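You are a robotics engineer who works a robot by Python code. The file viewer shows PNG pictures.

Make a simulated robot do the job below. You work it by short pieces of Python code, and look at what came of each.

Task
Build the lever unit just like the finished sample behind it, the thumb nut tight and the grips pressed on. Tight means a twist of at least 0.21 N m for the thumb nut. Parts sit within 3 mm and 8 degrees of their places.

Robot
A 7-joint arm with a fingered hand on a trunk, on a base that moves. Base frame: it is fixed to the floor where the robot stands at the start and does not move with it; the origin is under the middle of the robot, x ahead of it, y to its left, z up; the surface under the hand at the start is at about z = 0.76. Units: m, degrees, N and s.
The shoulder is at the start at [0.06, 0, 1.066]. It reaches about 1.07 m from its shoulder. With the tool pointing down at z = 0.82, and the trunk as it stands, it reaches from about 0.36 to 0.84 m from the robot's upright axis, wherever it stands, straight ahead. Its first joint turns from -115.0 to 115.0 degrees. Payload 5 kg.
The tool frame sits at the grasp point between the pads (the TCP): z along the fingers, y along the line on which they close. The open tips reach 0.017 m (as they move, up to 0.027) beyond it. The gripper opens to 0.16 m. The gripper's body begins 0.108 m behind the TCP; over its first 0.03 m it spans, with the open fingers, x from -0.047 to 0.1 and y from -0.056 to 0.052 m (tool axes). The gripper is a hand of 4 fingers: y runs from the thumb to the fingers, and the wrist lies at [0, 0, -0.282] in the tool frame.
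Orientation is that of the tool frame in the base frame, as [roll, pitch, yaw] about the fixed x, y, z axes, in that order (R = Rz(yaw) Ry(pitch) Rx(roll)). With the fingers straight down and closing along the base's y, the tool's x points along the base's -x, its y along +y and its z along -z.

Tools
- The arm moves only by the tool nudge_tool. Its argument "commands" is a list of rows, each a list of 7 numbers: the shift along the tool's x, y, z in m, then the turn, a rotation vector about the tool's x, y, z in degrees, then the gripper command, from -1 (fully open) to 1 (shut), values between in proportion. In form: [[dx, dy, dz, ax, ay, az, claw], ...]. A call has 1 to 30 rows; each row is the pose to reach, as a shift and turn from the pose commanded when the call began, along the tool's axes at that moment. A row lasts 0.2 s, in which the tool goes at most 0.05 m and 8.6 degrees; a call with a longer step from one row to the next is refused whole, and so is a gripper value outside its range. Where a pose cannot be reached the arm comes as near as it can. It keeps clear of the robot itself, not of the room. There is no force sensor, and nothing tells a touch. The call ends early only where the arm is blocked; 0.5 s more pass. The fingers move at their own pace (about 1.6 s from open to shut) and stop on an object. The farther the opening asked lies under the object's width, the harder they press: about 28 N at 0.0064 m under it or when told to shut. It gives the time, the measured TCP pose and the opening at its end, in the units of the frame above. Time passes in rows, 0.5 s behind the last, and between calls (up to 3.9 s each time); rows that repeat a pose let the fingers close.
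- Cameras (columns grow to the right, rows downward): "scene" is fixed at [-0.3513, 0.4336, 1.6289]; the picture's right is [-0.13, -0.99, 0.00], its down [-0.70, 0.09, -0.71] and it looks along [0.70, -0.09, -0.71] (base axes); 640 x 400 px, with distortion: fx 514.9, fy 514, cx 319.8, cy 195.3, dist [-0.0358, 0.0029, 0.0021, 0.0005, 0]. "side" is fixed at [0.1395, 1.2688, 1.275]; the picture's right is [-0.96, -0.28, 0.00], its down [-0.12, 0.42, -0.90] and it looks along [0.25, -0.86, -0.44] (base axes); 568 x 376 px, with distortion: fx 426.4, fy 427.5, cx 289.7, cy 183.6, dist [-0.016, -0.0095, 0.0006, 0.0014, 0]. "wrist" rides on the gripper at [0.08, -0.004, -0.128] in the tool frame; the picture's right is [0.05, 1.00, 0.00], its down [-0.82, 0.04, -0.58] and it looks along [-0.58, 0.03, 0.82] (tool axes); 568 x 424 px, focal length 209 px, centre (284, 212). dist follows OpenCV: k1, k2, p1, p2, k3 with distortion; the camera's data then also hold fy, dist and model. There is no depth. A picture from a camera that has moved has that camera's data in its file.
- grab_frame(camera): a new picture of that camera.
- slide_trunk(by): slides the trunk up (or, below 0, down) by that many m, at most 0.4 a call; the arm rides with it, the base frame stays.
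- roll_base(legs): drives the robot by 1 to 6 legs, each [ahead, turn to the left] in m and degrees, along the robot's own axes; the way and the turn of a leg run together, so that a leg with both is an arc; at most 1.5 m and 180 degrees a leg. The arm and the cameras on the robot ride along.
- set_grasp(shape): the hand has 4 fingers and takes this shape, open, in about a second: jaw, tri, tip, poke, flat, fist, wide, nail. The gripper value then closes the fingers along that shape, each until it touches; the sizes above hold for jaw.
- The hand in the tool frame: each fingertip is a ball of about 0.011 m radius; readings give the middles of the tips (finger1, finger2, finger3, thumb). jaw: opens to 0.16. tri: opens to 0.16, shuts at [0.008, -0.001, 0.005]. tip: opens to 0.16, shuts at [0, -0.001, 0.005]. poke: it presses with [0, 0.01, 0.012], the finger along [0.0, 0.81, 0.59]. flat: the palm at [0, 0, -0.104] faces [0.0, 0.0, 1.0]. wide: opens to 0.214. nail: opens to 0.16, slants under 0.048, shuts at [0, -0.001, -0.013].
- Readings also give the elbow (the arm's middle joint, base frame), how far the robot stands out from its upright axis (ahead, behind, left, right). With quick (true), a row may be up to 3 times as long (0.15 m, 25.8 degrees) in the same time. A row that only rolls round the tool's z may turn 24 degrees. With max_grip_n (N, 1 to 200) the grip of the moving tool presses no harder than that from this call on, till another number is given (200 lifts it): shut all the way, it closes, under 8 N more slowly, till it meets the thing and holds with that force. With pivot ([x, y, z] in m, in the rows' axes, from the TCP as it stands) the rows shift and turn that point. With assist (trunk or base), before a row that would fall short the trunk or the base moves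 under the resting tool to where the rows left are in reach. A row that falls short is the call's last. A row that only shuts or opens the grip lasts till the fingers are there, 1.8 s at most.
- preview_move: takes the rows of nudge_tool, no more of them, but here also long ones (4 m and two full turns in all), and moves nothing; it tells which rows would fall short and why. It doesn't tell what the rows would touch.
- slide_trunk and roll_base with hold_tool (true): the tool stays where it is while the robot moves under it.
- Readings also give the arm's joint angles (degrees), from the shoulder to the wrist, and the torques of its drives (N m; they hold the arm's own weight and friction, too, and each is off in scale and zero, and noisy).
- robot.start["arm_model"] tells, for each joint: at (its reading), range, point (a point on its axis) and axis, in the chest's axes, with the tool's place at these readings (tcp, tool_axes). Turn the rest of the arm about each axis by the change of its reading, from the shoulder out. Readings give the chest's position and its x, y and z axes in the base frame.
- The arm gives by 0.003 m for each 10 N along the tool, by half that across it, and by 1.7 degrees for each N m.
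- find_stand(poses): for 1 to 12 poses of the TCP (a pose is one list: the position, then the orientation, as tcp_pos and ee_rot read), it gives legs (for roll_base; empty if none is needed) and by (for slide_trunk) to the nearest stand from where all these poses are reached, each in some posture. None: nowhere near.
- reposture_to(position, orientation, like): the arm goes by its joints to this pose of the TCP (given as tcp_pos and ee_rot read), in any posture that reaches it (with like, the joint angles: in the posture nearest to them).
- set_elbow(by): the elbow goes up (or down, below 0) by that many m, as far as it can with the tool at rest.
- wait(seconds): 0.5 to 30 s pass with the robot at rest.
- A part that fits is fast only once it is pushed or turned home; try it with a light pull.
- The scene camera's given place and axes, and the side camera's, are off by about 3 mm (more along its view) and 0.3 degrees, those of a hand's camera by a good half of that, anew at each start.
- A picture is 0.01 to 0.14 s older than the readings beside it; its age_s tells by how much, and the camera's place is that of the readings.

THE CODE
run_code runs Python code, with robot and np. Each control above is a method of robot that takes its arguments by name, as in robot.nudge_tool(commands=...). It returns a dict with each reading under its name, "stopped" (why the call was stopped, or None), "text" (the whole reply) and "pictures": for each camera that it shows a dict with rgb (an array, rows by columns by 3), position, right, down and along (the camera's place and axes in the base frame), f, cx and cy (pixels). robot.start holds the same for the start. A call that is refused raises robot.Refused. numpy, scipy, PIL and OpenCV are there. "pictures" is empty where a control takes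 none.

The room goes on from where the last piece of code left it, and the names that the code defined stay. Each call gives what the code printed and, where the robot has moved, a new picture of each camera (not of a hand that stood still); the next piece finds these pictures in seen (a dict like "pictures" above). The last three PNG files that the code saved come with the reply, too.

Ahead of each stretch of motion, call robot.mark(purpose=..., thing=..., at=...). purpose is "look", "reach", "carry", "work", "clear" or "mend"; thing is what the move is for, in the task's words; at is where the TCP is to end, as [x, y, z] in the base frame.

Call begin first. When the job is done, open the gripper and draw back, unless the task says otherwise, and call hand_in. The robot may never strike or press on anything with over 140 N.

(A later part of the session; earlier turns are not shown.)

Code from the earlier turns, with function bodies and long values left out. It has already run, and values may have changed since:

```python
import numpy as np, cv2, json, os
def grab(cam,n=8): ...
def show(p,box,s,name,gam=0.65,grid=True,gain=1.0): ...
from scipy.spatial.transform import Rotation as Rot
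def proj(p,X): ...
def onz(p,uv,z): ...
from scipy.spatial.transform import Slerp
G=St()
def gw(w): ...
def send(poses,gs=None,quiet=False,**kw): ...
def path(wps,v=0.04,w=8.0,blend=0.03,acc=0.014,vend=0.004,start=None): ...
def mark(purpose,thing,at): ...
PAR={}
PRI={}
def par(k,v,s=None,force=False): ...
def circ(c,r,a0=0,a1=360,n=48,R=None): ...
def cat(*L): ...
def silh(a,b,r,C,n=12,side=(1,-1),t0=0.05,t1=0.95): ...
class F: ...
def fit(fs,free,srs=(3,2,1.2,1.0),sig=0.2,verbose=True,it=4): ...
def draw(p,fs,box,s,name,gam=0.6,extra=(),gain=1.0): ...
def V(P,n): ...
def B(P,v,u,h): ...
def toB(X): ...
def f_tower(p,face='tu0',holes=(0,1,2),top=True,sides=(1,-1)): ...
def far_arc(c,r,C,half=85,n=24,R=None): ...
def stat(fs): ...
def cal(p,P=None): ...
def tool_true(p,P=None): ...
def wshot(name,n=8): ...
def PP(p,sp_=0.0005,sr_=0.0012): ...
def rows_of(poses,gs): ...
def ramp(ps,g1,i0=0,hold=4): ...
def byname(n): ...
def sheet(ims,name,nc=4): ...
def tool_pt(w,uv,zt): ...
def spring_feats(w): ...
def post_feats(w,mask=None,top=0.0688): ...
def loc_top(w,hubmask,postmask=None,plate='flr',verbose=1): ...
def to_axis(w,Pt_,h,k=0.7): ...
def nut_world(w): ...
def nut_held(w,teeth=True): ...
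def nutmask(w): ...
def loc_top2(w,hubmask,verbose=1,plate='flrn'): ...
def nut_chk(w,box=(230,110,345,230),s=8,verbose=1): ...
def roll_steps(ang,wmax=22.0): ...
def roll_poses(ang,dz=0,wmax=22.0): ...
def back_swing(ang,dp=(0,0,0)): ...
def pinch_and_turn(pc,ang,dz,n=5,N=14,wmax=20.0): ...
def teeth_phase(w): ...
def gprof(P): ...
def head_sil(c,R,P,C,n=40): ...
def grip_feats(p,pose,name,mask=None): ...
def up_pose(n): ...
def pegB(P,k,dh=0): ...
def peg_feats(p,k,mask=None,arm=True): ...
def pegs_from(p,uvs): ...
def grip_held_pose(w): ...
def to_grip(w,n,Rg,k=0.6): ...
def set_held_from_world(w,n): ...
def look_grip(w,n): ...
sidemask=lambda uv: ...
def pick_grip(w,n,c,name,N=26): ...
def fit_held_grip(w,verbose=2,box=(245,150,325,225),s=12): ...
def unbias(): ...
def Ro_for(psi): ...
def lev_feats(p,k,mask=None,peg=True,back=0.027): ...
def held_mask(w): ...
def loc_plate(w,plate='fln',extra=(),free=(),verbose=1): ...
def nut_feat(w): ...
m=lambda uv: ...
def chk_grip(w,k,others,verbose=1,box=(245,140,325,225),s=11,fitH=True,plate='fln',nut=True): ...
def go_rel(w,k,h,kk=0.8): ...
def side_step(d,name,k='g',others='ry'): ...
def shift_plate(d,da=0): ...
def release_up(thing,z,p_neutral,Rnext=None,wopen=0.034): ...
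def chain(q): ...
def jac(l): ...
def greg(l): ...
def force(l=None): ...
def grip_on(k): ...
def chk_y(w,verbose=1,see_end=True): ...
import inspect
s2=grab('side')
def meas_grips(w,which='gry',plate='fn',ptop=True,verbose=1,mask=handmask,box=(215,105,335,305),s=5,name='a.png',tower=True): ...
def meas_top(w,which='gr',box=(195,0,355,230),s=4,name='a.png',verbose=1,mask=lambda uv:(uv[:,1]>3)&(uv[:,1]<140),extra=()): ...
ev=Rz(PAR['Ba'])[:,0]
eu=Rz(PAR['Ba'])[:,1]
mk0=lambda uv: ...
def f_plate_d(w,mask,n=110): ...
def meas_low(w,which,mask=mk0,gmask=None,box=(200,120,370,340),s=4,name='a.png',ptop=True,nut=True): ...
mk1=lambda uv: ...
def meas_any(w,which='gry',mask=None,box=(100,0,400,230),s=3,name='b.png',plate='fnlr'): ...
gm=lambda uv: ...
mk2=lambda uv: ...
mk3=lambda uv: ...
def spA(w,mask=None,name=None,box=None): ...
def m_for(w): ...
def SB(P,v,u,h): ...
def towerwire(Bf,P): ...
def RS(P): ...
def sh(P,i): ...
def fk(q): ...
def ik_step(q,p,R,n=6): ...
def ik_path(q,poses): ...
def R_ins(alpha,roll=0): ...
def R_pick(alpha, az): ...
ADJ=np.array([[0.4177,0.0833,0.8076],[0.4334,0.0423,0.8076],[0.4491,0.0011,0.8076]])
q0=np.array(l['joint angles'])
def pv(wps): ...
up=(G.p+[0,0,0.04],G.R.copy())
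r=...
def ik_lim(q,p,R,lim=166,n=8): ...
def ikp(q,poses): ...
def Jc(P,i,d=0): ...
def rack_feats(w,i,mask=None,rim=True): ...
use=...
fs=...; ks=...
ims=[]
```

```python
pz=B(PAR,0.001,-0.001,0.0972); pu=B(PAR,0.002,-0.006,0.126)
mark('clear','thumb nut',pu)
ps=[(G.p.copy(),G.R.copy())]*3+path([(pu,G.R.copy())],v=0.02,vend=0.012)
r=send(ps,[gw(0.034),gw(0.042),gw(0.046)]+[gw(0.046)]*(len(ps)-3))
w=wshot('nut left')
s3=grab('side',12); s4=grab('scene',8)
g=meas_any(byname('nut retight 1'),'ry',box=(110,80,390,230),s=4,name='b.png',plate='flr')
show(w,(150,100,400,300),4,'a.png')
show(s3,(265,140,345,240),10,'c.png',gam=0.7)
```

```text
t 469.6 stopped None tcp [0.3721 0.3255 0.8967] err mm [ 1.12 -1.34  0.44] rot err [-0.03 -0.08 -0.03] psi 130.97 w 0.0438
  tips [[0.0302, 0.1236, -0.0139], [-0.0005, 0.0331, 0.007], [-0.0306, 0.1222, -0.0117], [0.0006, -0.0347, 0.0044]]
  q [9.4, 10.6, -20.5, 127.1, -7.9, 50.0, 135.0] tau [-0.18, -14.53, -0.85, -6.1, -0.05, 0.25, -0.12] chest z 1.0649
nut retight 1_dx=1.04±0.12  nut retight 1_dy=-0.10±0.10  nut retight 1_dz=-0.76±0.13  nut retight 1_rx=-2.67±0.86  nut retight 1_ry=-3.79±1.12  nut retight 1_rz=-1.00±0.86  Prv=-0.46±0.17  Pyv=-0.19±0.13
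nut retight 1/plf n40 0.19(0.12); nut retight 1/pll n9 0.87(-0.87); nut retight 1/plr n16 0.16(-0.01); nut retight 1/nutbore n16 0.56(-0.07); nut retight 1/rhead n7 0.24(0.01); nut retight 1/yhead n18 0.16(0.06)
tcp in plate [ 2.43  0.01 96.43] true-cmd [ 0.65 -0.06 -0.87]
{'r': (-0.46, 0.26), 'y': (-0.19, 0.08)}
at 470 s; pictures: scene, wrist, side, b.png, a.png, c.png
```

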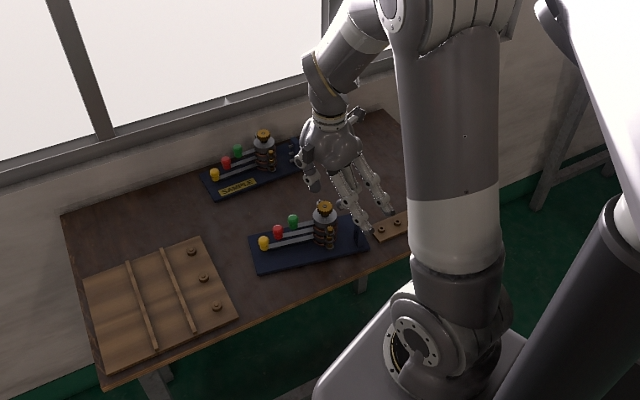

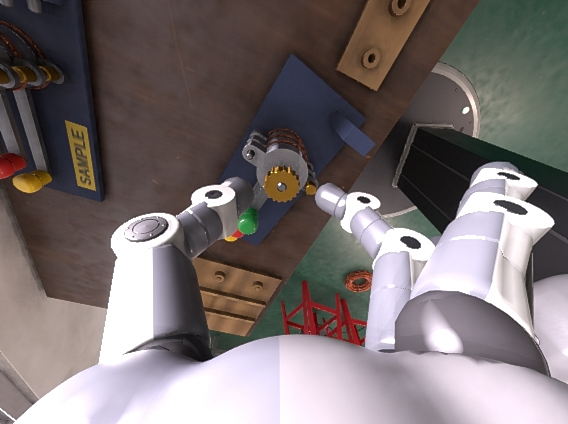

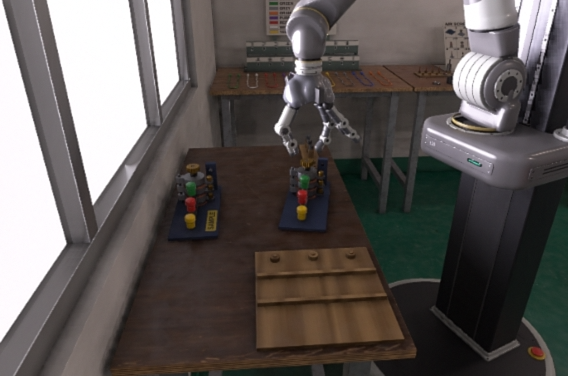

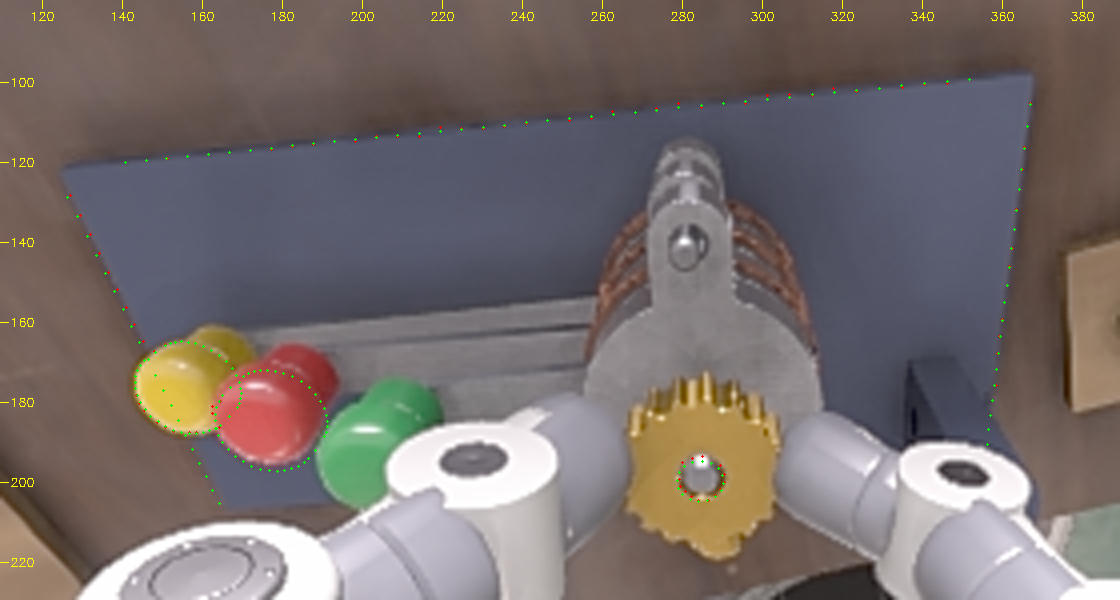

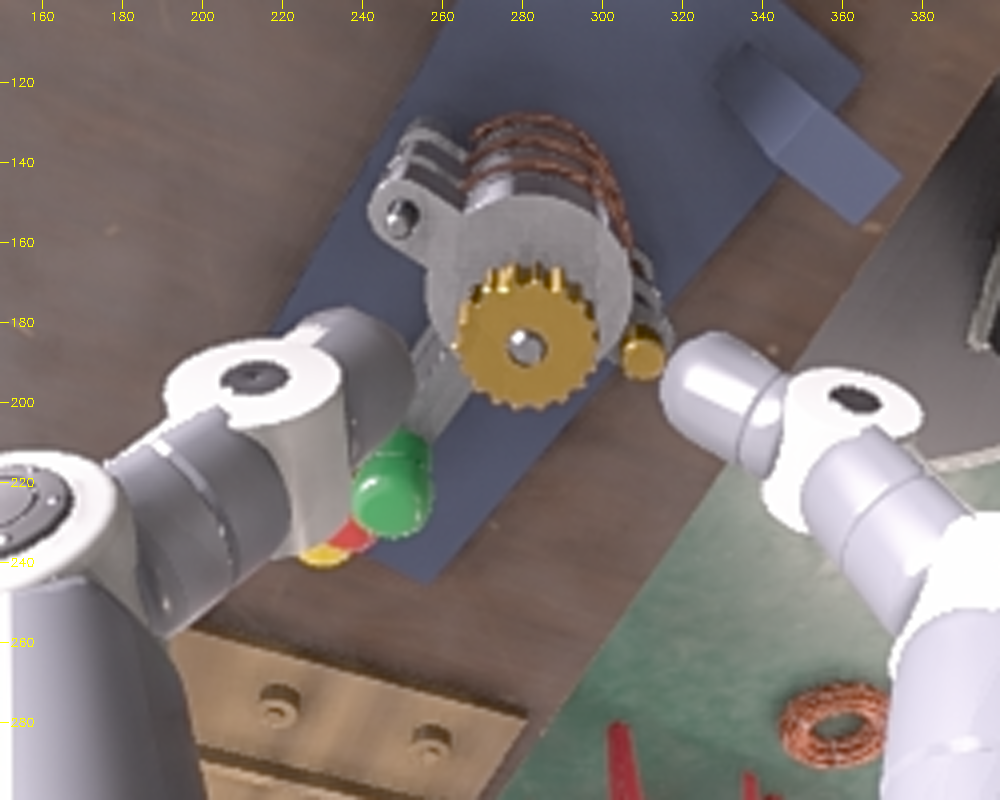

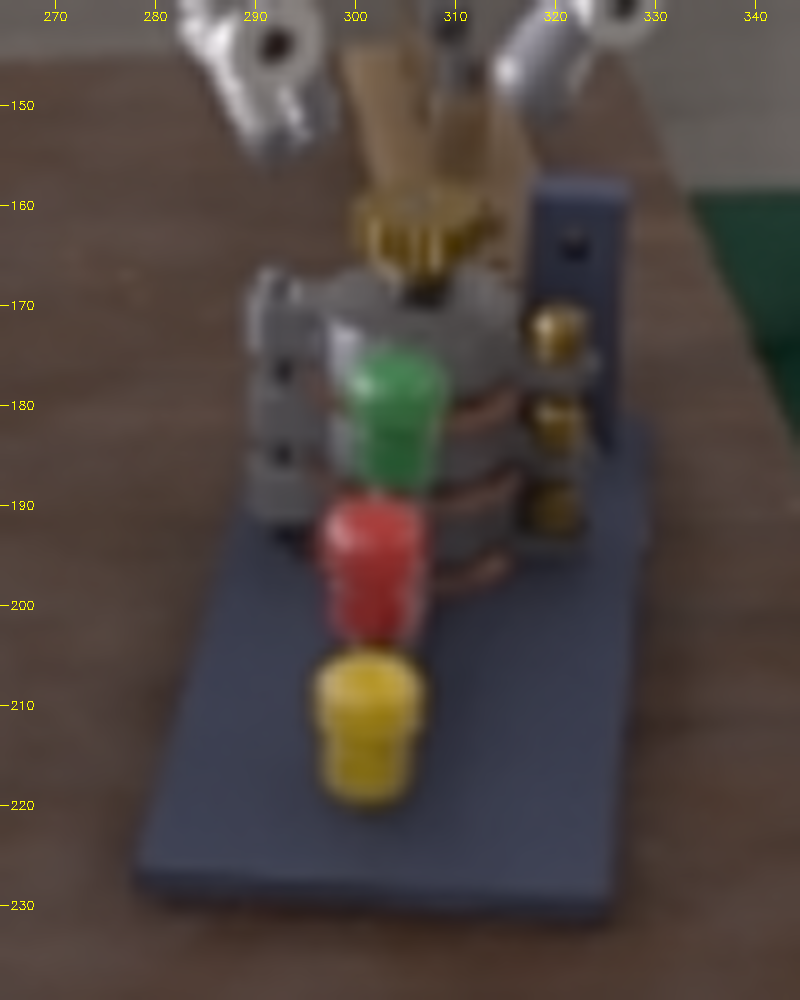

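```python
def cen(p,rows,x0,x1,fn):
    a=p['avg'][rows[0]:rows[1],x0:x1]; s=fn(a); s=np.clip(s-np.percentile(s,25,axis=1)[:,None],0,None)
    s=s/np.percentile(s,90); s=np.clip(s*1.5,0,1); s[s<0.15]=0
    return (s*np.arange(x0,x1)).sum()/s.sum()
def edge(p,rows,x0,x1):
    a=p['avg'][rows[0]:rows[1],x0:x1]; s=(a[...,2]-a[...,0]); out=[]
    for r_ in s:
        l,h=r_[:2].mean(),r_[-2:].mean(); out.append(x1-0.5-((r_-l)/(h-l)).sum())
    return np.mean(out)
out=[]
for p in(s2,s3):
    out.append([cen(p,(207,217),290,312,lambda a:a[...,0]+a[...,1]-2*a[...,2]),cen(p,(191,201),291,312,lambda a:a[...,0]-a[...,1]),cen(p,(178,187),293,314,lambda a:a[...,1]-a[...,0]),edge(p,(218,226),274,286),edge(p,(212,226),321,333),edge(p,(196,204),281,291),edge(p,(190,200),324,335)])
out=np.array(out); print(out.round(2)); d=out[1]-out[0]; print(d.round(2))
q=cal(s3)
for i,(k,v0) in enumerate(zip('yrg',(3.0,4.74,3.44))):
    X=B(PAR,0,PAR['P'+k+'u'],PAR['P'+k+'h']+0.014); sc_=(proj(q,[X+ev*0.001])[0]-proj(q,[X])[0])[0]
    print(k,'v now',round(v0+(d[i]-d[3:].mean())/sc_,2),'px/mm',round(sc_,3))
w=byname('nut left'); g=loc_top2(w,lambda uv:(uv[:,1]<168),verbose=1); draw(w,g,(200,40,390,250),4,'a.png')
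```

```text
[[299.5  300.14 302.   279.08 326.78 285.25 329.39]
 [301.4  301.99 303.92 279.04 326.75 285.24 329.46]]
[ 1.89  1.85  1.93 -0.03 -0.03 -0.    0.07]
y v now -1.29 px/mm -0.441
r v now 0.48 px/mm -0.433
g v now -1.09 px/mm -0.425
nut left_dx=-0.94±0.11  nut left_dy=0.52±0.10  nut left_dz=1.48±0.21  nut left_rx=0.25±1.09  nut left_ry=-0.06±1.06  nut left_rz=3.94±0.90
nut left/plf n26 0.41(-0.22); nut left/pll n0 0.00(0.00); nut left/plr n20 0.45(0.45); nut left/pln n8 0.08(-0.07); nut left/ttoptu0 n10 0.56(0.56); nut left/ttoptu1 n10 0.42(0.42); nut left/ttopv1 n6 0.46(-0.46); nut left/ttopv-1 n6 0.20(-0.20); nut left/Ahub n15 0.20(-0.19); nut left/Alug n12 0.16(-0.16)
true-cmd [ 0.1813 -0.8204  1.9192]
at 470 s; pictures: a.png
```

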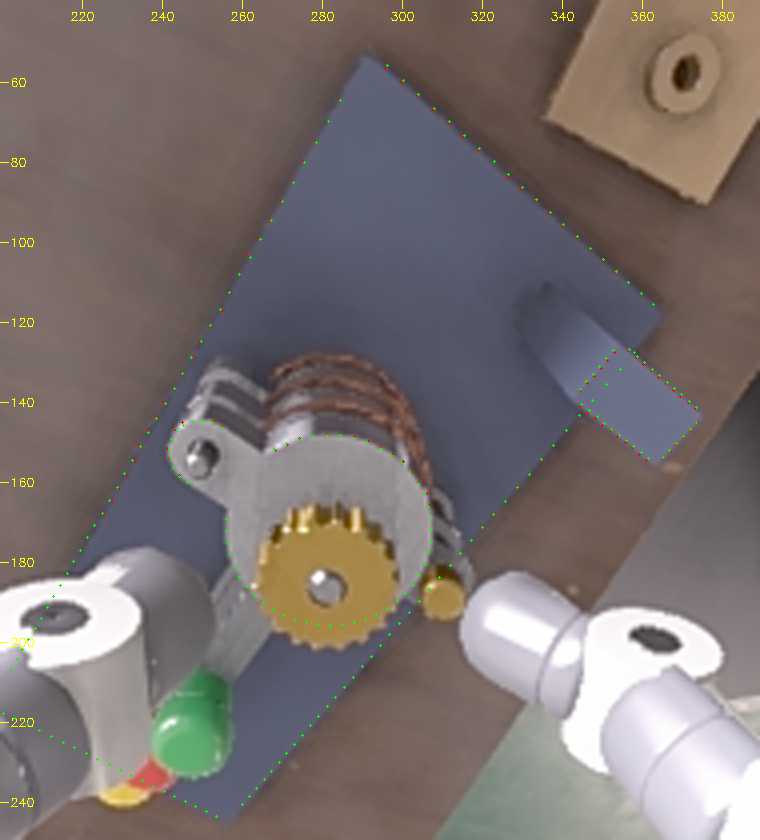

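```python
for k,v_ in zip('yrg',(-0.0013,0.0004,-0.0011)): PAR['P'+k+'v']=v_
LEV=Rot.from_rotvec([-np.radians(3),0,0]).as_matrix(); AL=55; Pp=np.array([0,-0.0006,0.005])
Rp=R_pick(AL,-95)@LEV
def pick_pose(i,dz=0,d=0.0042): return (Jc(PAR,i,d)+[0,0,dz]-Rp@Pp,Rp)
def hand_balls(p,R,w=0.03):
    hw=w/2; L=[('fin',[0,hw+0.011,0.006],0.011),('thu',[0,-hw-0.013,0.004],0.013),('nailf',[0,hw+0.007,0.015],0.004),('nailt',[0,-hw-0.008,0.015],0.004),
       ('kf',[0,hw+0.04,-0.018],0.018),('kt',[0,-hw-0.04,-0.018],0.021),('kf2',[0,hw+0.055,-0.05],0.02),('kt2',[0,-hw-0.06,-0.055],0.024),
       ('palm',[0,0,-0.15],0.062),('palm0',[0,0,-0.125],0.055),('fl',[0,0,-0.212],0.052),('wr',[0,0,-0.282],0.07),('cam',[0.082,-0.004,-0.128],0.028)]
    for x in(0.03,-0.03): L+=[('idle',[x,0.124,-0.014],0.013),('idle2',[x,0.096,0.004],0.013),('idlek',[x,0.09,-0.04],0.018)]
    return [(n,p+R@np.array(c),r) for n,c,r in L]
def obstacles(skip=()):
    O=[('nut',B(PAR,0,0,0),0.0165,0.8655),('stack',B(PAR,0,0,0),0.045,0.847)]+[('grip'+k,pegB(PAR,k),0.0112,pegB(PAR,k,0.028)[2]) for k in 'gry']
    O+=[('tower',B(PAR,PAR['tv']+a,-0.065,0),0.0095,0.8445) for a in(-0.007,0,0.007)]
    O+=[('adj%d'%i,Jc(PAR,i),0.008,0.808 if i not in skip else 0.796) for i in range(3)]+[('samplenut',SB(PAR,0,0,0),0.045,0.866),('stower',SB(PAR,-0.036,-0.068,0),0.02,0.845)]
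    return O
def clearance(ps,w=0.03,skip=(),top=6):
    best={}
    for j,(p,R) in enumerate(ps):
        for n,c,r in hand_balls(p,R,w):
            for o,X,ro,zt in obstacles(skip):
                d=np.hypot(max(0,np.linalg.norm((c-X)[:2])-ro),max(0,c[2]-zt))-r
                if d<best.get((n,o),(9,))[0]: best[(n,o)]=(d,j)
    print([(k,round(float(v[0])*1e3,1),v[1]) for k,v in sorted(best.items(),key=lambda kv:kv[1][0])[:top]])
pa,_=pick_pose(0,0.022)
Rm=Slerp([0,1],Rot.from_matrix([G.R,Rp]))(0.6).as_matrix()
mid=np.r_[G.p[:2]*0.35+pa[:2]*0.65,0.888]
ps=path([(mid,Rm),(pa,Rp)],v=0.035,blend=0.04)
print(len(ps)); clearance(ps,top=8); clearance([pick_pose(0)],top=8)
Q=ikp(np.array(G.r['joint angles']),ps); print(Q[::2].round(0)); print(pv(ps)['text'][:100])
```

```text
11
[(('nailt', 'nut'), 12.2, 0), (('thu', 'adj0'), 13.3, 10), (('thu', 'nut'), 14.7, 0), (('fin', 'adj0'), 15.0, 10), (('nailt', 'adj0'), 15.5, 10), (('nailf', 'adj0'), 16.7, 10), (('nailf', 'nut'), 18.6, 0), (('fin', 'nut'), 20.5, 0)]
[(('thu', 'adj0'), 6.4, 0), (('fin', 'adj0'), 7.6, 0), (('nailt', 'adj0'), 11.7, 0), (('nailf', 'adj0'), 12.2, 0), (('nailt', 'adj1'), 18.5, 0), (('thu', 'adj1'), 19.0, 0), (('kt', 'adj0'), 29.5, 0), (('kf', 'adj0'), 33.4, 0)]
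[[  8.  11. -21. 127. -11.  50. 139.]
 [  4.  13. -26. 127. -24.  50. 158.]
 [-16.  22. -50. 126. -25.  49. 166.]
 [-23.  41. -63. 124. -14.  47. 166.]
 [-23.  63. -67. 119.  -0.  49. 166.]
 [-21.  75. -69. 115.   5.  53. 166.]]
every row is in reach
fingertips at the last pose, as now bent (base frame): [[0.295, 0.097, 0.866],
at 470 s; pictures: scene, wrist, side
```

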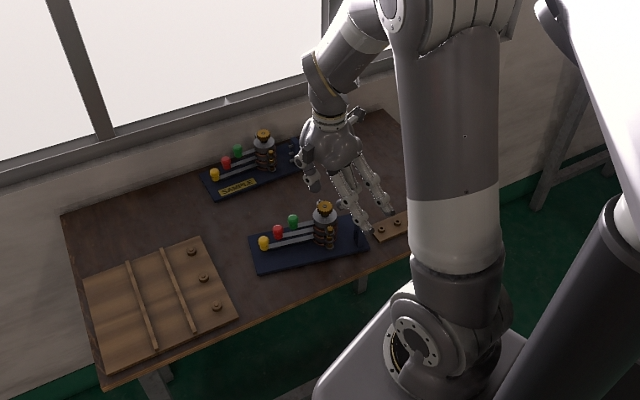

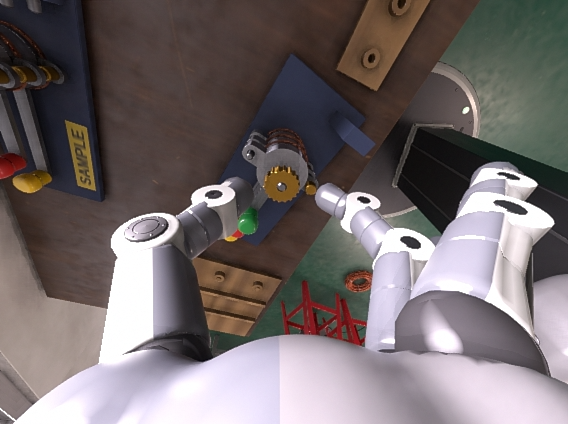

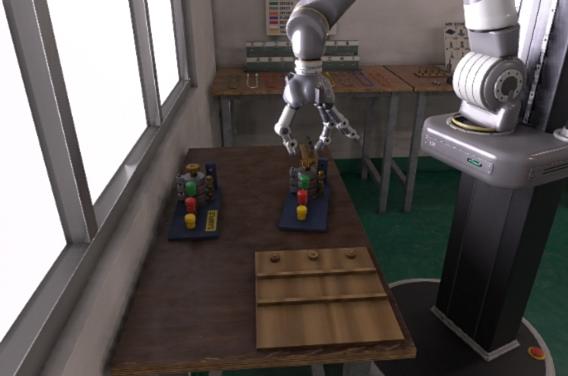

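```python
ps=path([(mid,Rm),(pa,Rp)],v=0.03,w=6.0,blend=0.04)
mark('reach','adjuster',pick_pose(0)[0])
r=send(ps,ramp(ps,gw(0.030),2,5))
w=wshot('above adj0'); print(r['elbow'])
def look_adj(w,i,others=True,box=None,s=7,name='a.png'):
    ks=PP(w,0.0015,0.0012); PRI[w['name']+'_dz']=(0,0.0007)
    fs=rack_feats(w,i)[:2]
    if others:
        for j in range(i+1,3): fs+=rack_feats(w,j)[:2]
    fit(fs,ks,srs=(4,3,2,1.2,1)); stat(fs)
    tp,Rt=tool_true(w); print('true-cmd',((tp-w['cp'])*1e3).round(2),'head top in tool',(Rt.T@(Jc(PAR,i)-tp)*1e3).round(2))
    draw(w,fs,box or (225,90,345,250),s,name); return fs
fs=look_adj(w,0,s=6)
```

```text
t 472.9 stopped None tcp [0.4173 0.0875 0.8309] err mm [-0.15 -0.08  2.05] rot err [-0.23  0.04 -0.06] psi 82.48 w 0.0307
  tips [[0.0299, 0.1237, -0.0146], [-0.0001, 0.0265, 0.0059], [-0.0302, 0.1239, -0.0141], [0.0007, -0.0278, 0.0042]]
  q [-19.5, 70.7, -65.7, 115.0, -1.4, 51.4, 172.6] tau [-0.09, -19.89, -12.67, 1.62, -1.05, -0.07, -0.19] chest z 1.0667
[0.186, 0.5418, 1.1788]
above adj0_dx=-1.02±0.06  above adj0_dy=-1.11±0.11  above adj0_dz=-0.33±0.22  above adj0_rx=0.37±1.14  above adj0_ry=0.17±1.19  above adj0_rz=0.26±0.82
above adj0/bore0 n14 0.09(-0.08); above adj0/rim0 n36 0.19(0.08); above adj0/bore1 n14 0.14(-0.00); above adj0/rim1 n36 0.11(0.01); above adj0/bore2 n14 0.15(0.13); above adj0/rim2 n36 0.09(-0.01)
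true-cmd [-1.17 -1.19  1.72] head top in tool [-16.78  -2.2   15.  ]
at 473 s; pictures: scene, wrist, side, a.png
```

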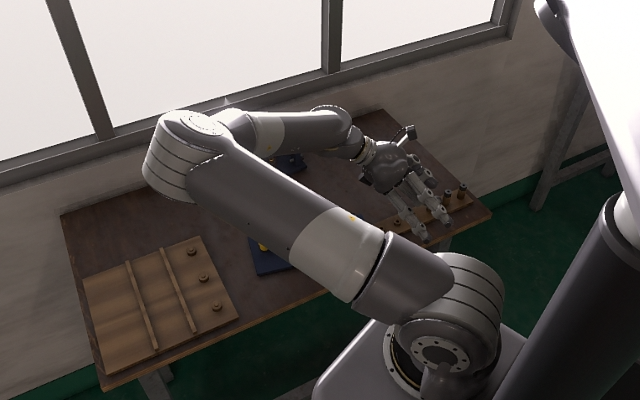

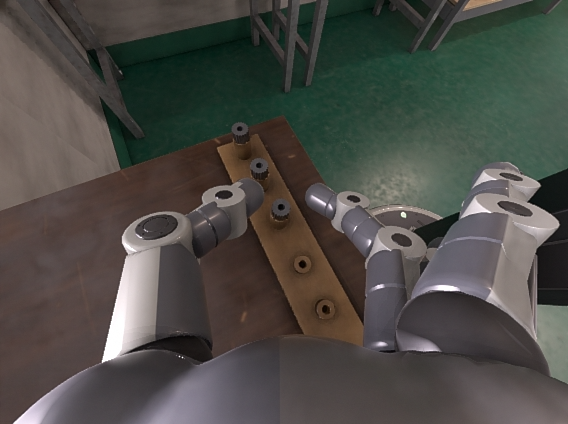

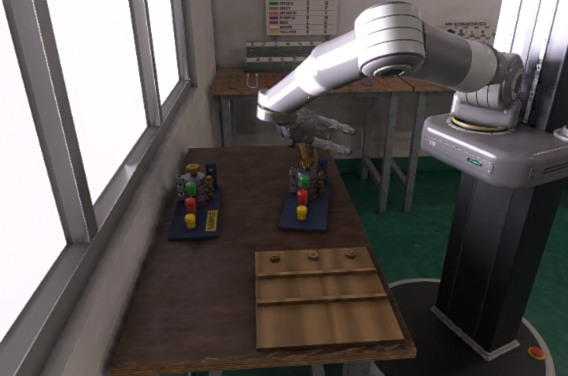

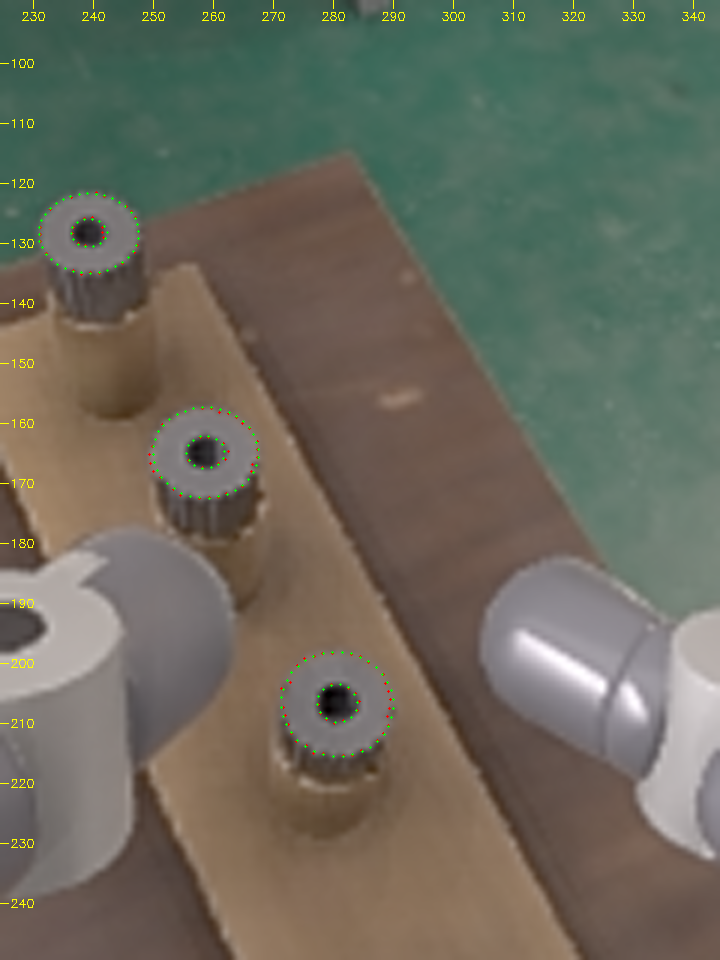

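```python
def err_of(w): return tool_true(w)[0]-w['cp']
pt,_=pick_pose(0); pc=pt-0.7*err_of(w)
mark('reach','adjuster',pc)
ps=path([(pc,Rp)],v=0.012,vend=0.003)
r=send(ps,ramp(ps,gw(0.026),0,1))
w=wshot('at adj0')
fs=look_adj(w,0,s=6,box=(215,90,345,250))
tp,Rt=tool_true(w); print('pinch point - target',((tp+Rt@Pp-Jc(PAR,0,0.0042))*1e3).round(2))
```

```text
t 473.9 stopped None tcp [0.4189 0.0893 0.8058] err mm [0.58 0.84 0.19] rot err [-0.2   0.1   0.04] psi 82.57 w 0.0254
  tips [[0.0296, 0.1214, -0.0107], [-0.0002, 0.0233, 0.0065], [-0.0302, 0.1239, -0.0141], [-0.0003, -0.0271, 0.0044]]
  q [-20.0, 75.5, -66.3, 114.1, 4.9, 51.4, 169.2] tau [-0.3, -20.34, -13.75, 2.67, -1.13, -0.05, -0.23] chest z 1.0622
at adj0_dx=-0.78±0.05  at adj0_dy=-1.69±0.12  at adj0_dz=0.65±0.20  at adj0_rx=0.07±1.12  at adj0_ry=0.02±1.18  at adj0_rz=0.54±0.77
at adj0/bore0 n14 0.12(-0.10); at adj0/rim0 n36 0.18(0.06); at adj0/bore1 n14 0.06(-0.05); at adj0/rim1 n36 0.17(0.04); at adj0/bore2 n14 0.15(0.03); at adj0/rim2 n36 0.09(-0.04)
true-cmd [-0.2  -0.85  0.84] head top in tool [3.75 0.16 2.47]
pinch point - target [ 0.62 -0.02 -0.34]
at 474 s; pictures: scene, wrist, side, a.png
```

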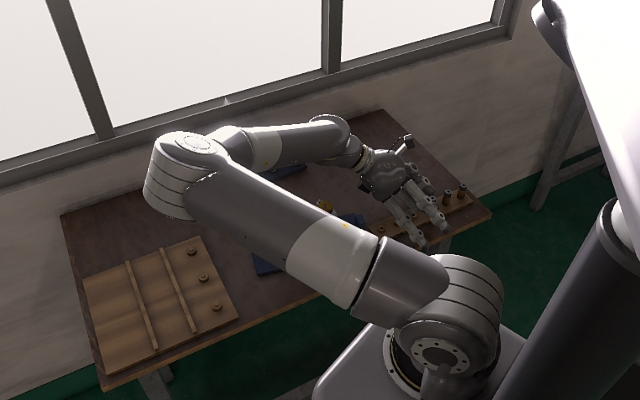

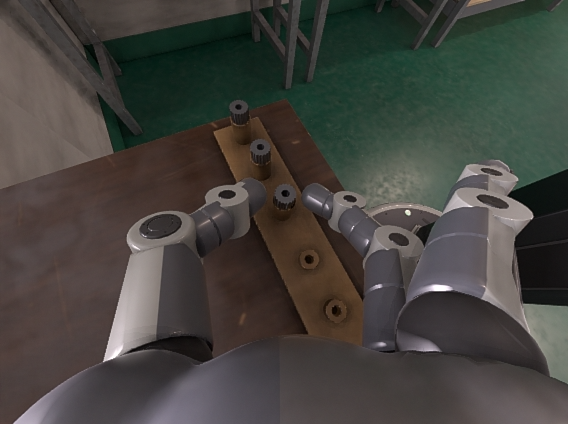

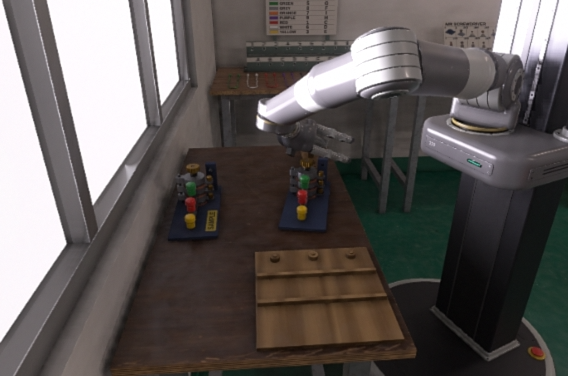

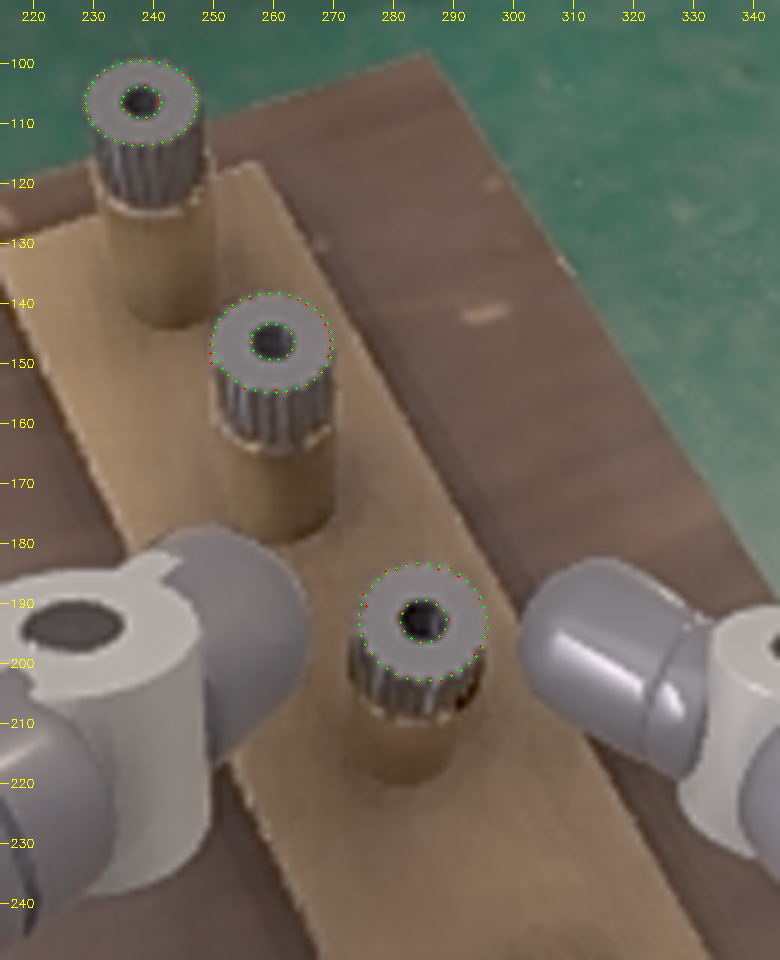

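```python
pc=G.p+[-0.0004,0,0.0002]
r=send([(pc,Rp)]*7,1,max_grip_n=14)
w=wshot('grip adj0')
fs=look_adj(w,0,s=6,box=(235,160,335,240),name='b.png'); print(force())
mark('carry','adjuster',G.p+[0,0,0.033])
ps=path([(G.p+[0,0,0.033],Rp)],v=0.008,acc=0.004,vend=0.006)
r=send(ps,1)
w=wshot('lift adj0'); show(w,(245,165,325,245),11,'a.png'); print(force())
```

```text
t 476.3 stopped None tcp [0.4186 0.0883 0.8071] err mm [ 0.66 -0.18  1.33] rot err [-0.05  0.02  0.02] psi 82.56 w 0.0117
  tips [[0.0303, 0.097, 0.0046], [0.0006, 0.0153, 0.0057], [-0.0298, 0.0956, 0.004], [0.0003, -0.0173, 0.0038]]
  q [-20.4, 77.2, -66.9, 113.9, 7.4, 51.7, 167.5] tau [-0.02, -19.52, -13.79, 2.23, -1.14, -0.11, -0.18] chest z 1.0678
grip adj0_dx=-0.33±0.05  grip adj0_dy=-1.22±0.12  grip adj0_dz=-0.66±0.20  grip adj0_rx=-0.47±1.13  grip adj0_ry=-0.16±1.19  grip adj0_rz=-1.81±0.78
grip adj0/bore0 n14 0.19(-0.06); grip adj0/rim0 n32 0.29(0.21); grip adj0/bore1 n14 0.18(-0.06); grip adj0/rim1 n36 0.24(0.08); grip adj0/bore2 n14 0.05(0.02); grip adj0/rim2 n36 0.08(-0.00)
true-cmd [ 0.34 -1.4   0.68] head top in tool [3.42 0.35 2.05]
(array([ 2.9, -5.3, -3.1]), array([0.4, 0.8, 0.7]))
t 477.8 stopped None tcp [0.4179 0.0903 0.8404] err mm [-0.02  1.86  1.63] rot err [-0.07 -0.01  0.06] psi 82.60 w 0.0117
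  tips [[0.0297, 0.0955, 0.0045], [0.0006, 0.0153, 0.0057], [-0.0299, 0.0946, 0.0046], [0.0003, -0.0173, 0.0038]]
  q [-23.7, 79.9, -74.3, 115.1, 12.9, 56.5, 156.8] tau [-0.41, -19.26, -14.66, 2.37, -1.24, -0.36, -0.25] chest z 1.0648
(array([ 2.3, -5.1, -1.5]), array([0.4, 0.8, 0.7]))
at 478 s; pictures: scene, wrist, side, b.png, a.png
```

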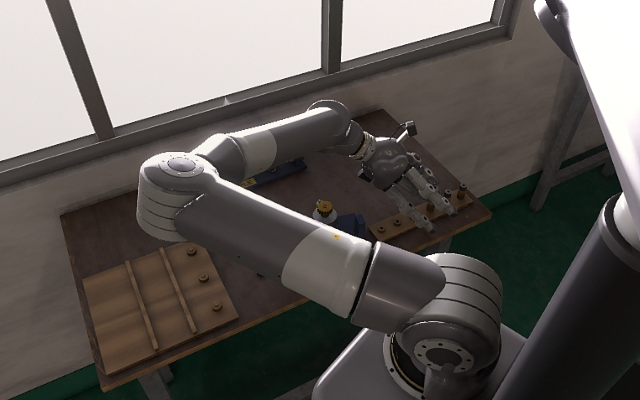

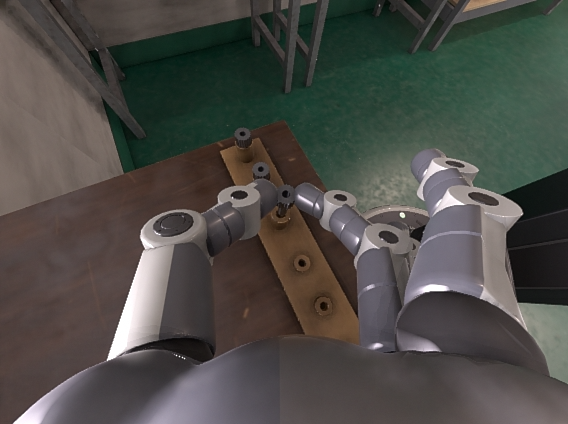

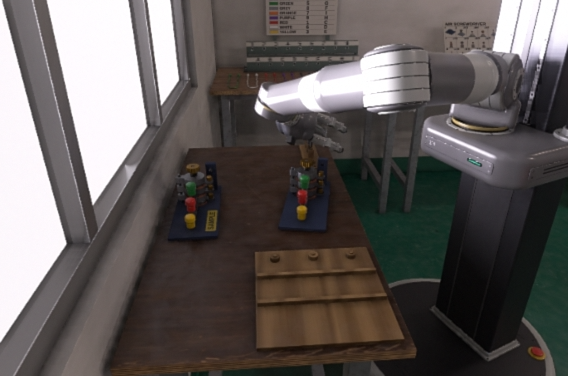

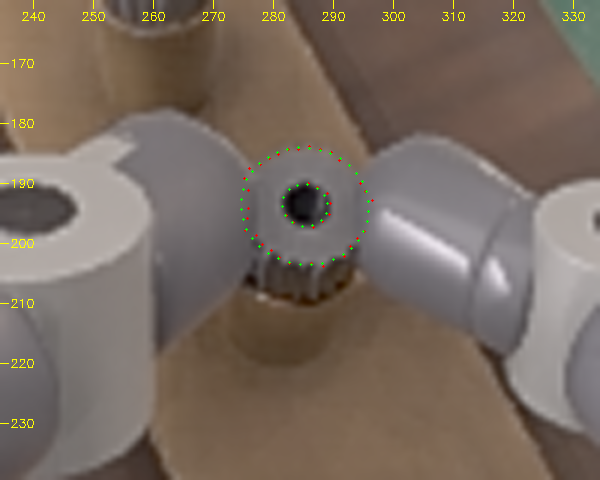

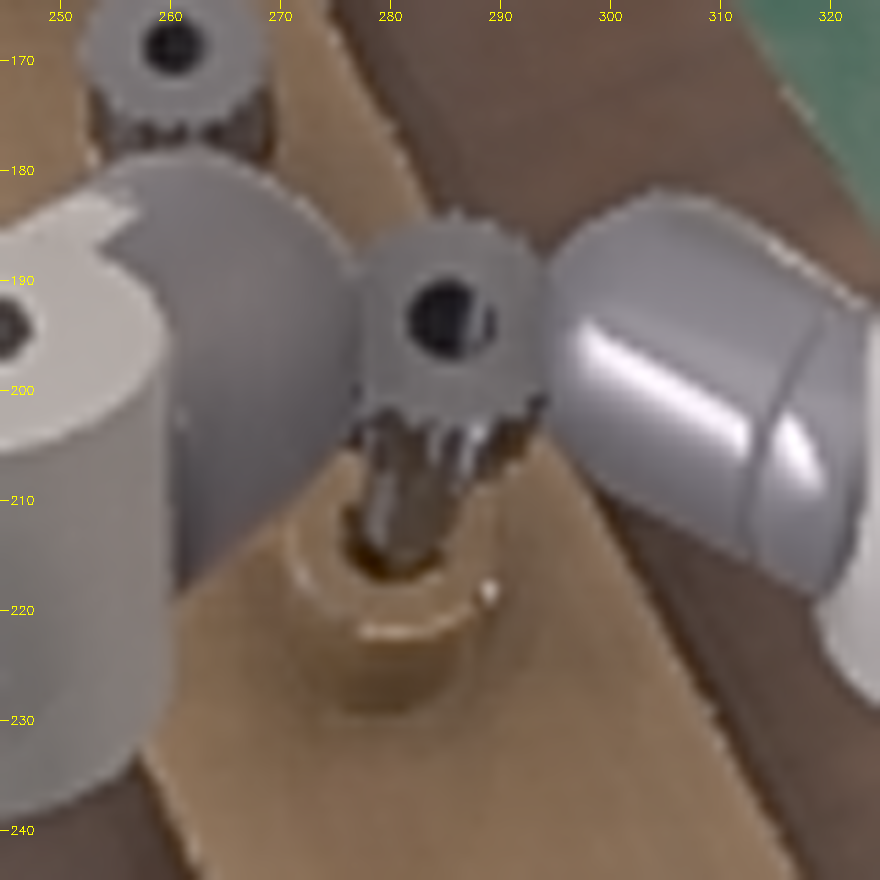

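```python
def Kaxis(P): return np.array([-np.sin(P['Kp'])*np.cos(P['Kq']),np.sin(P['Kq']),np.cos(P['Kp'])*np.cos(P['Kq'])])
def Kframe(a):
    e=np.array([0,1.,0]); e=e-a*(e@a); e/=np.linalg.norm(e); return np.c_[np.cross(e,a),e,a]
def Kworld(w):
    def fn(P): tp,Rt=tool_true(w,P); return tp+Rt@V(P,'K'), Rt@Kframe(Kaxis(P))
    return fn
def set_K(w,i):
    tp,Rt=tool_true(w); k=Rt.T@(Jc(PAR,i)-tp); a=Rt.T@[0,0,-1.]
    for n,v_ in zip('xyz',k): par('K'+n,v_,0.0005,True)
    par('Kp',np.arctan2(-a[0],a[2]),0.03,True); par('Kq',np.arcsin(a[1]),0.03,True)
PAR['aS']=0.025; par('ach',0.0006,0.0003,True); PAR['ar']=0.004
def K_feats(w,tip=True,t0=0.62):
    fn=Kworld(w)
    def bore(P,C): c,R=fn(P); return circ(c,P['ab'],n=16,R=R)
    def rim(P,C): c,R=fn(P); return cat(circ(c,P['aRt'],-45,45,10,R),circ(c,P['aRt'],135,225,10,R))
    def sil(P,C): c,R=fn(P); return silh(c+R[:,2]*P['aL'],c+R[:,2]*(P['aL']+P['aS']),P['ar'],C,7,t0=t0,t1=0.97)
    def end(P,C): c,R=fn(P); return far_arc(c+R[:,2]*(P['aL']+P['aS']-P['ach']),P['ar'],C,70,11,R)
    out=[F(w,bore,name='Kbore'),F(w,rim,name='Krim',w=0.5)]
    if tip: out+=[F(w,sil,name='Ksil'),F(w,end,name='Kend')]
    return out
KK=['Kx','Ky','Kz','Kp','Kq']
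set_K(byname('grip adj0'),0); print([round(float(PAR[k])*1e3,2) for k in KK])
w=byname('lift adj0'); fs=K_feats(w); fit(fs,KK,srs=(1.5,1.2,1)); stat(fs)
draw(w,fs,(255,175,315,235),14,'a.png')
def ins_pose(i,gap,dv=0,dh=0):
    """tool pose with the tip 'gap' in front of the outer face (negative: inside)"""
    Rw=np.c_[np.cross(-ev,eu),-ev,eu]; Rt=Rw@Kframe(Kaxis(PAR)).T
    c=B(PAR,PAR['tv']+dv,PAR['tu1']-gap-PAR['aS']-PAR['aL'],PAR['h1']+i*PAR['hp']+dh)
    return c-Rt@V(PAR,'K'),Rt
pi_,Ri=ins_pose(0,0.012,0,0.003); print(toB(pi_)*1e3,Ri.round(3))
Rm=Slerp([0,1],Rot.from_matrix([G.R,Ri]))
m1=np.r_[G.p[:2]*0.75+pi_[:2]*0.25,0.853]; m2=pi_-eu*0.022+[0,0,0.022]
ps=path([(m1,Rm(0.25).as_matrix()),(m2,Rm(0.92).as_matrix()),(pi_,Ri)],v=0.025,w=6,blend=0.02)
print(len(ps)); clearance(ps,w=0.012,skip=(0,),top=8)
for p,R in ps:
    t=p+R@(V(PAR,'K')+Kaxis(PAR)*0.037); low=min(c[2]-r_ for n,c,r_ in hand_balls(p,R,0.012) if not n.startswith('idle')); idl=min([(c[2]-r_,toB(c)[0]) for n,c,r_ in hand_balls(p,R,0.012) if n.startswith('idle')])
    print((toB(p)*1e3).round(0),'tip',(toB(t)*1e3).round(0),'low z',round(low,3),'idle',np.round(idl,3))
print(pv(ps)['text'][:100])
```

```text
[3.42, 0.35, 2.05, 961.94, -30.07]
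Kx=3.55±0.23  Ky=0.53±0.06  Kz=1.87±0.39  Kp=936.60±3.47  Kq=-38.42±2.41
lift adj0/Kbore n15 0.20(0.20); lift adj0/Krim n19 0.18(-0.12); lift adj0/Ksil n14 0.13(0.03); lift adj0/Kend n10 0.60(0.15)
[ -35.4491 -119.1867   20.9934] [[ 0.158 -0.981 -0.116]
 [-0.79  -0.196  0.581]
 [-0.593  0.    -0.806]]
17
[(('cam', 'adj0'), 29.2, 16), (('thu', 'adj0'), 29.4, 0), (('thu', 'tower'), 30.1, 16), (('nailt', 'adj0'), 31.1, 0), (('fin', 'tower'), 31.7, 16), (('nailt', 'tower'), 31.8, 16), (('fin', 'adj0'), 32.4, 0), (('nailf', 'tower'), 32.7, 16)]
[   9. -245.   70.] tip [   8. -247.   35.] low z 0.824 idle [ 0.805 -0.08 ]
[   6. -237.   74.] tip [   6. -236.   38.] low z 0.827 idle [ 0.811 -0.083]
[   3. -229.   77.] tip [   3. -224.   42.] low z 0.83 idle [ 0.818 -0.086]
[   0. -220.   81.] tip [   1. -212.   46.] low z 0.833 idle [ 0.824 -0.09 ]
[  -3. -213.   81.] tip [  -2. -201.   47.] low z 0.833 idle [ 0.827 -0.093]
[  -6. -206.   77.] tip [  -5. -191.   45.] low z 0.828 idle [ 0.827 -0.097]
[  -9. -199.   73.] tip [  -8. -181.   43.] low z 0.824 idle [ 0.826 -0.101]
[ -12. -191.   70.] tip [ -11. -171.   41.] low z 0.82 idle [ 0.825 -0.104]
[ -16. -184.   66.] tip [ -14. -161.   39.] low z 0.816 idle [ 0.824 -0.108]
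[ -19. -177.   62.] tip [ -18. -151.   38.] low z 0.812 idle [ 0.823 -0.112]
[ -22. -170.   58.] tip [ -21. -142.   37.] low z 0.809 idle [ 0.815 -0.12 ]
[ -25. -163.   55.] tip [ -24. -133.   36.] low z 0.805 idle [ 0.808 -0.123]
[ -29. -156.   51.] tip [ -28. -124.   36.] low z 0.802 idle [ 0.8   -0.126]
[ -32. -149.   47.] tip [ -31. -115.   35.] low z 0.799 idle [ 0.793 -0.128]
[ -35. -140.   42.] tip [ -35. -106.   33.] low z 0.794 idle [ 0.783 -0.131]
[ -35. -127.   28.] tip [-36. -92.  23.] low z 0.782 idle [ 0.766 -0.131]
[ -35. -119.   21.] tip [-36. -84.  17.] low z 0.775 idle [ 0.757 -0.131]
every row is in reach
fingertips at the last pose, as now bent (base frame): [[0.263, 0.169, 0.771],
at 478 s; pictures: scene, wrist, side, a.png
```

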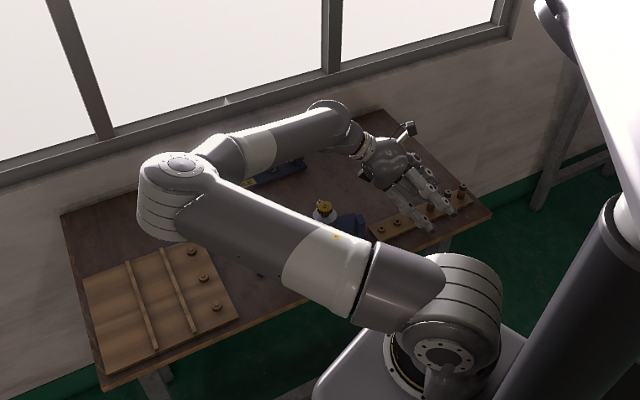

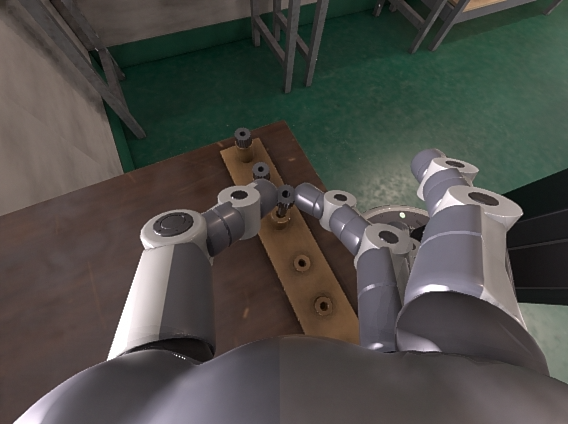

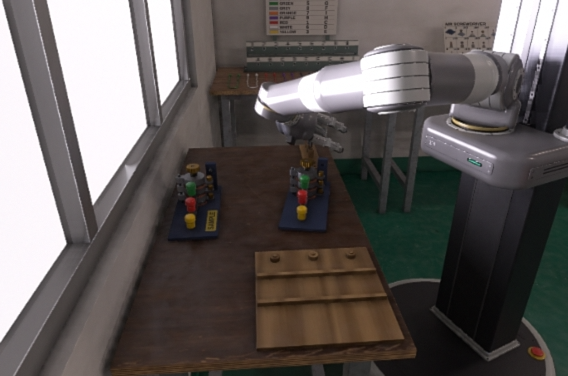

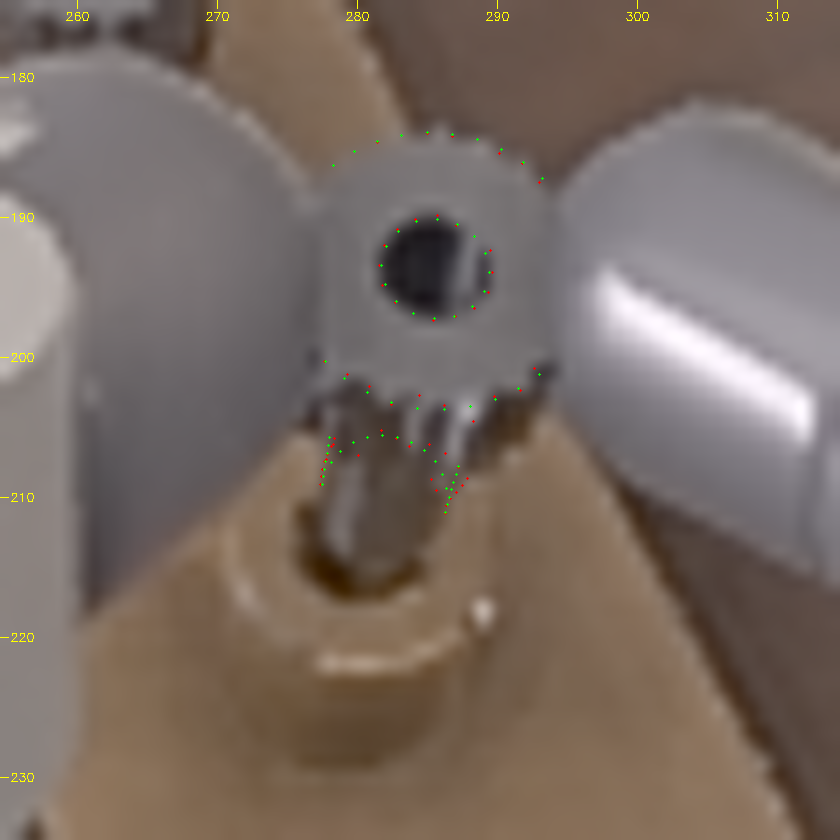

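```python
def near_arc(c,r,C,half,n,R): d=R.T@(C-np.array(c)); a=np.degrees(np.arctan2(d[1],d[0])); return circ(c,r,a-half,a+half,n,R)
def K_feats(w,tip=True,t0=0.72,end_half=70):
    fn=Kworld(w)
    def bore(P,C): c,R=fn(P); return circ(c,P['ab'],n=16,R=R)
    def rim(P,C): c,R=fn(P); return cat(circ(c,P['aRt'],-45,45,10,R),circ(c,P['aRt'],135,225,10,R))
    def sil(P,C): c,R=fn(P); return silh(c+R[:,2]*P['aL'],c+R[:,2]*(P['aL']+P['aS']),P['ar'],C,6,t0=t0,t1=0.97)
    def end(P,C): c,R=fn(P); return near_arc(c+R[:,2]*(P['aL']+P['aS']-P['ach']),P['ar'],C,end_half,11,R)
    out=[F(w,bore,name='Kbore'),F(w,rim,name='Krim',w=0.5)]
    if tip: out+=[F(w,sil,name='Ksil'),F(w,end,name='Kend')]
    return out
set_K(byname('grip adj0'),0)
fs=K_feats(w); fit(fs,KK,srs=(2,1.5,1.2,1)); stat(fs)
draw(w,fs,(255,175,315,235),14,'a.png')
w_=byname('nut left'); q=cal(w_)
E=[toB(onz(q,uv,0.760)) for uv in((395,119),(360,168),(322,226),(286,283))] if 'uv' in inspect.signature(onz).parameters else inspect.getsource(onz)
print(np.round(np.array(E)*1e3) if not isinstance(E,str) else E)
```

```text
Kx=3.56±0.23  Ky=0.49±0.06  Kz=1.86±0.39  Kp=967.49±3.51  Kq=-44.26±2.33
lift adj0/Kbore n15 0.17(0.17); lift adj0/Krim n19 0.16(0.01); lift adj0/Ksil n11 0.02(-0.01); lift adj0/Kend n10 0.38(-0.12)
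[[ -90. -104.  -10.]
 [-103.  -37.  -10.]
 [-128.   70.  -10.]
 [-167.  227.  -10.]]
at 478 s; pictures: a.png
```

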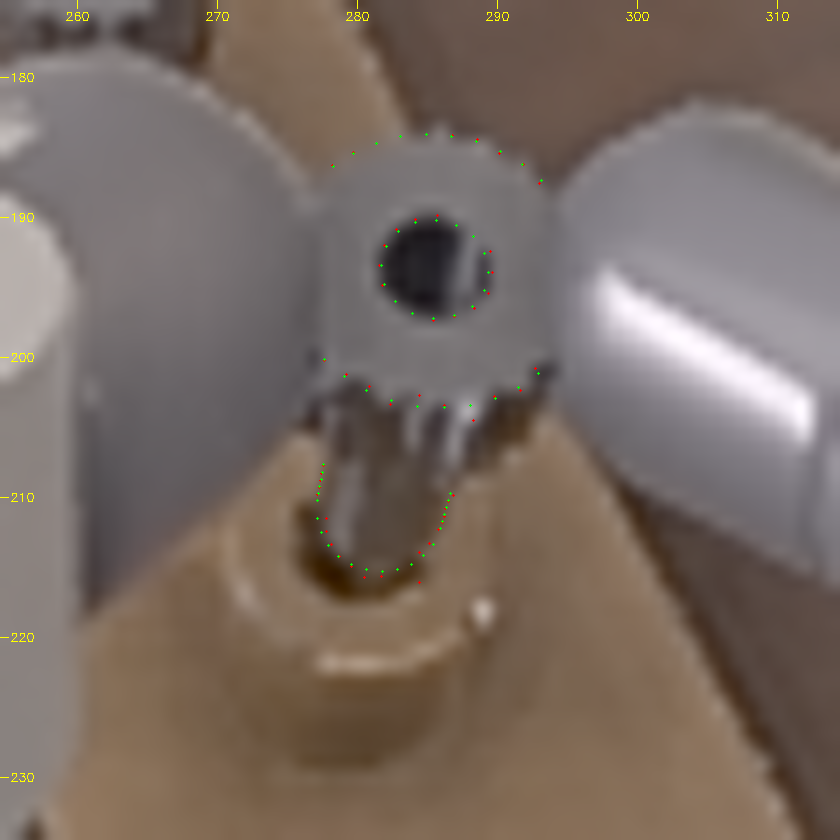

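```python
pi_,Ri=ins_pose(0,0.012,0,0.002)
Rm=Slerp([0,1],Rot.from_matrix([G.R,Ri]))
m1=np.r_[G.p[:2]*0.75+pi_[:2]*0.25,0.853]; m2=pi_-eu*0.022+[0,0,0.022]
ps=path([(m1,Rm(0.25).as_matrix()),(m2,Rm(0.92).as_matrix()),(pi_,Ri)],v=0.025,w=6,blend=0.02)
mark('carry','adjuster',ins_pose(0,-0.021)[0])
r=send(ps,1)
w=wshot('adj0 before'); print(r['elbow'],force())
fs=K_feats(w)+f_tower(w,face='tu1',top=False)
draw(w,fs,(235,165,335,295),8,'a.png')
```

```text
t 481.6 stopped None tcp [0.3551 0.2031 0.7952] err mm [ 3.25 -6.21  4.99] rot err [-0.13 -0.29 -0.6 ] psi 101.04 w 0.0115
  tips [[0.0297, 0.0955, 0.0045], [0.0003, 0.0164, 0.0056], [-0.0299, 0.0946, 0.0046], [0.0006, -0.0167, 0.0032]]
  q [33.3, 40.1, -38.4, 122.4, 33.8, 79.2, 76.2] tau [-3.14, -15.82, 0.23, 1.47, 0.12, 1.37, -0.07] chest z 1.0651
[0.254, 0.2499, 1.338] (array([ -0.9,  16.4, -22.5]), array([0.4, 0.5, 0.9]))
at 482 s; pictures: scene, wrist, side, a.png
```

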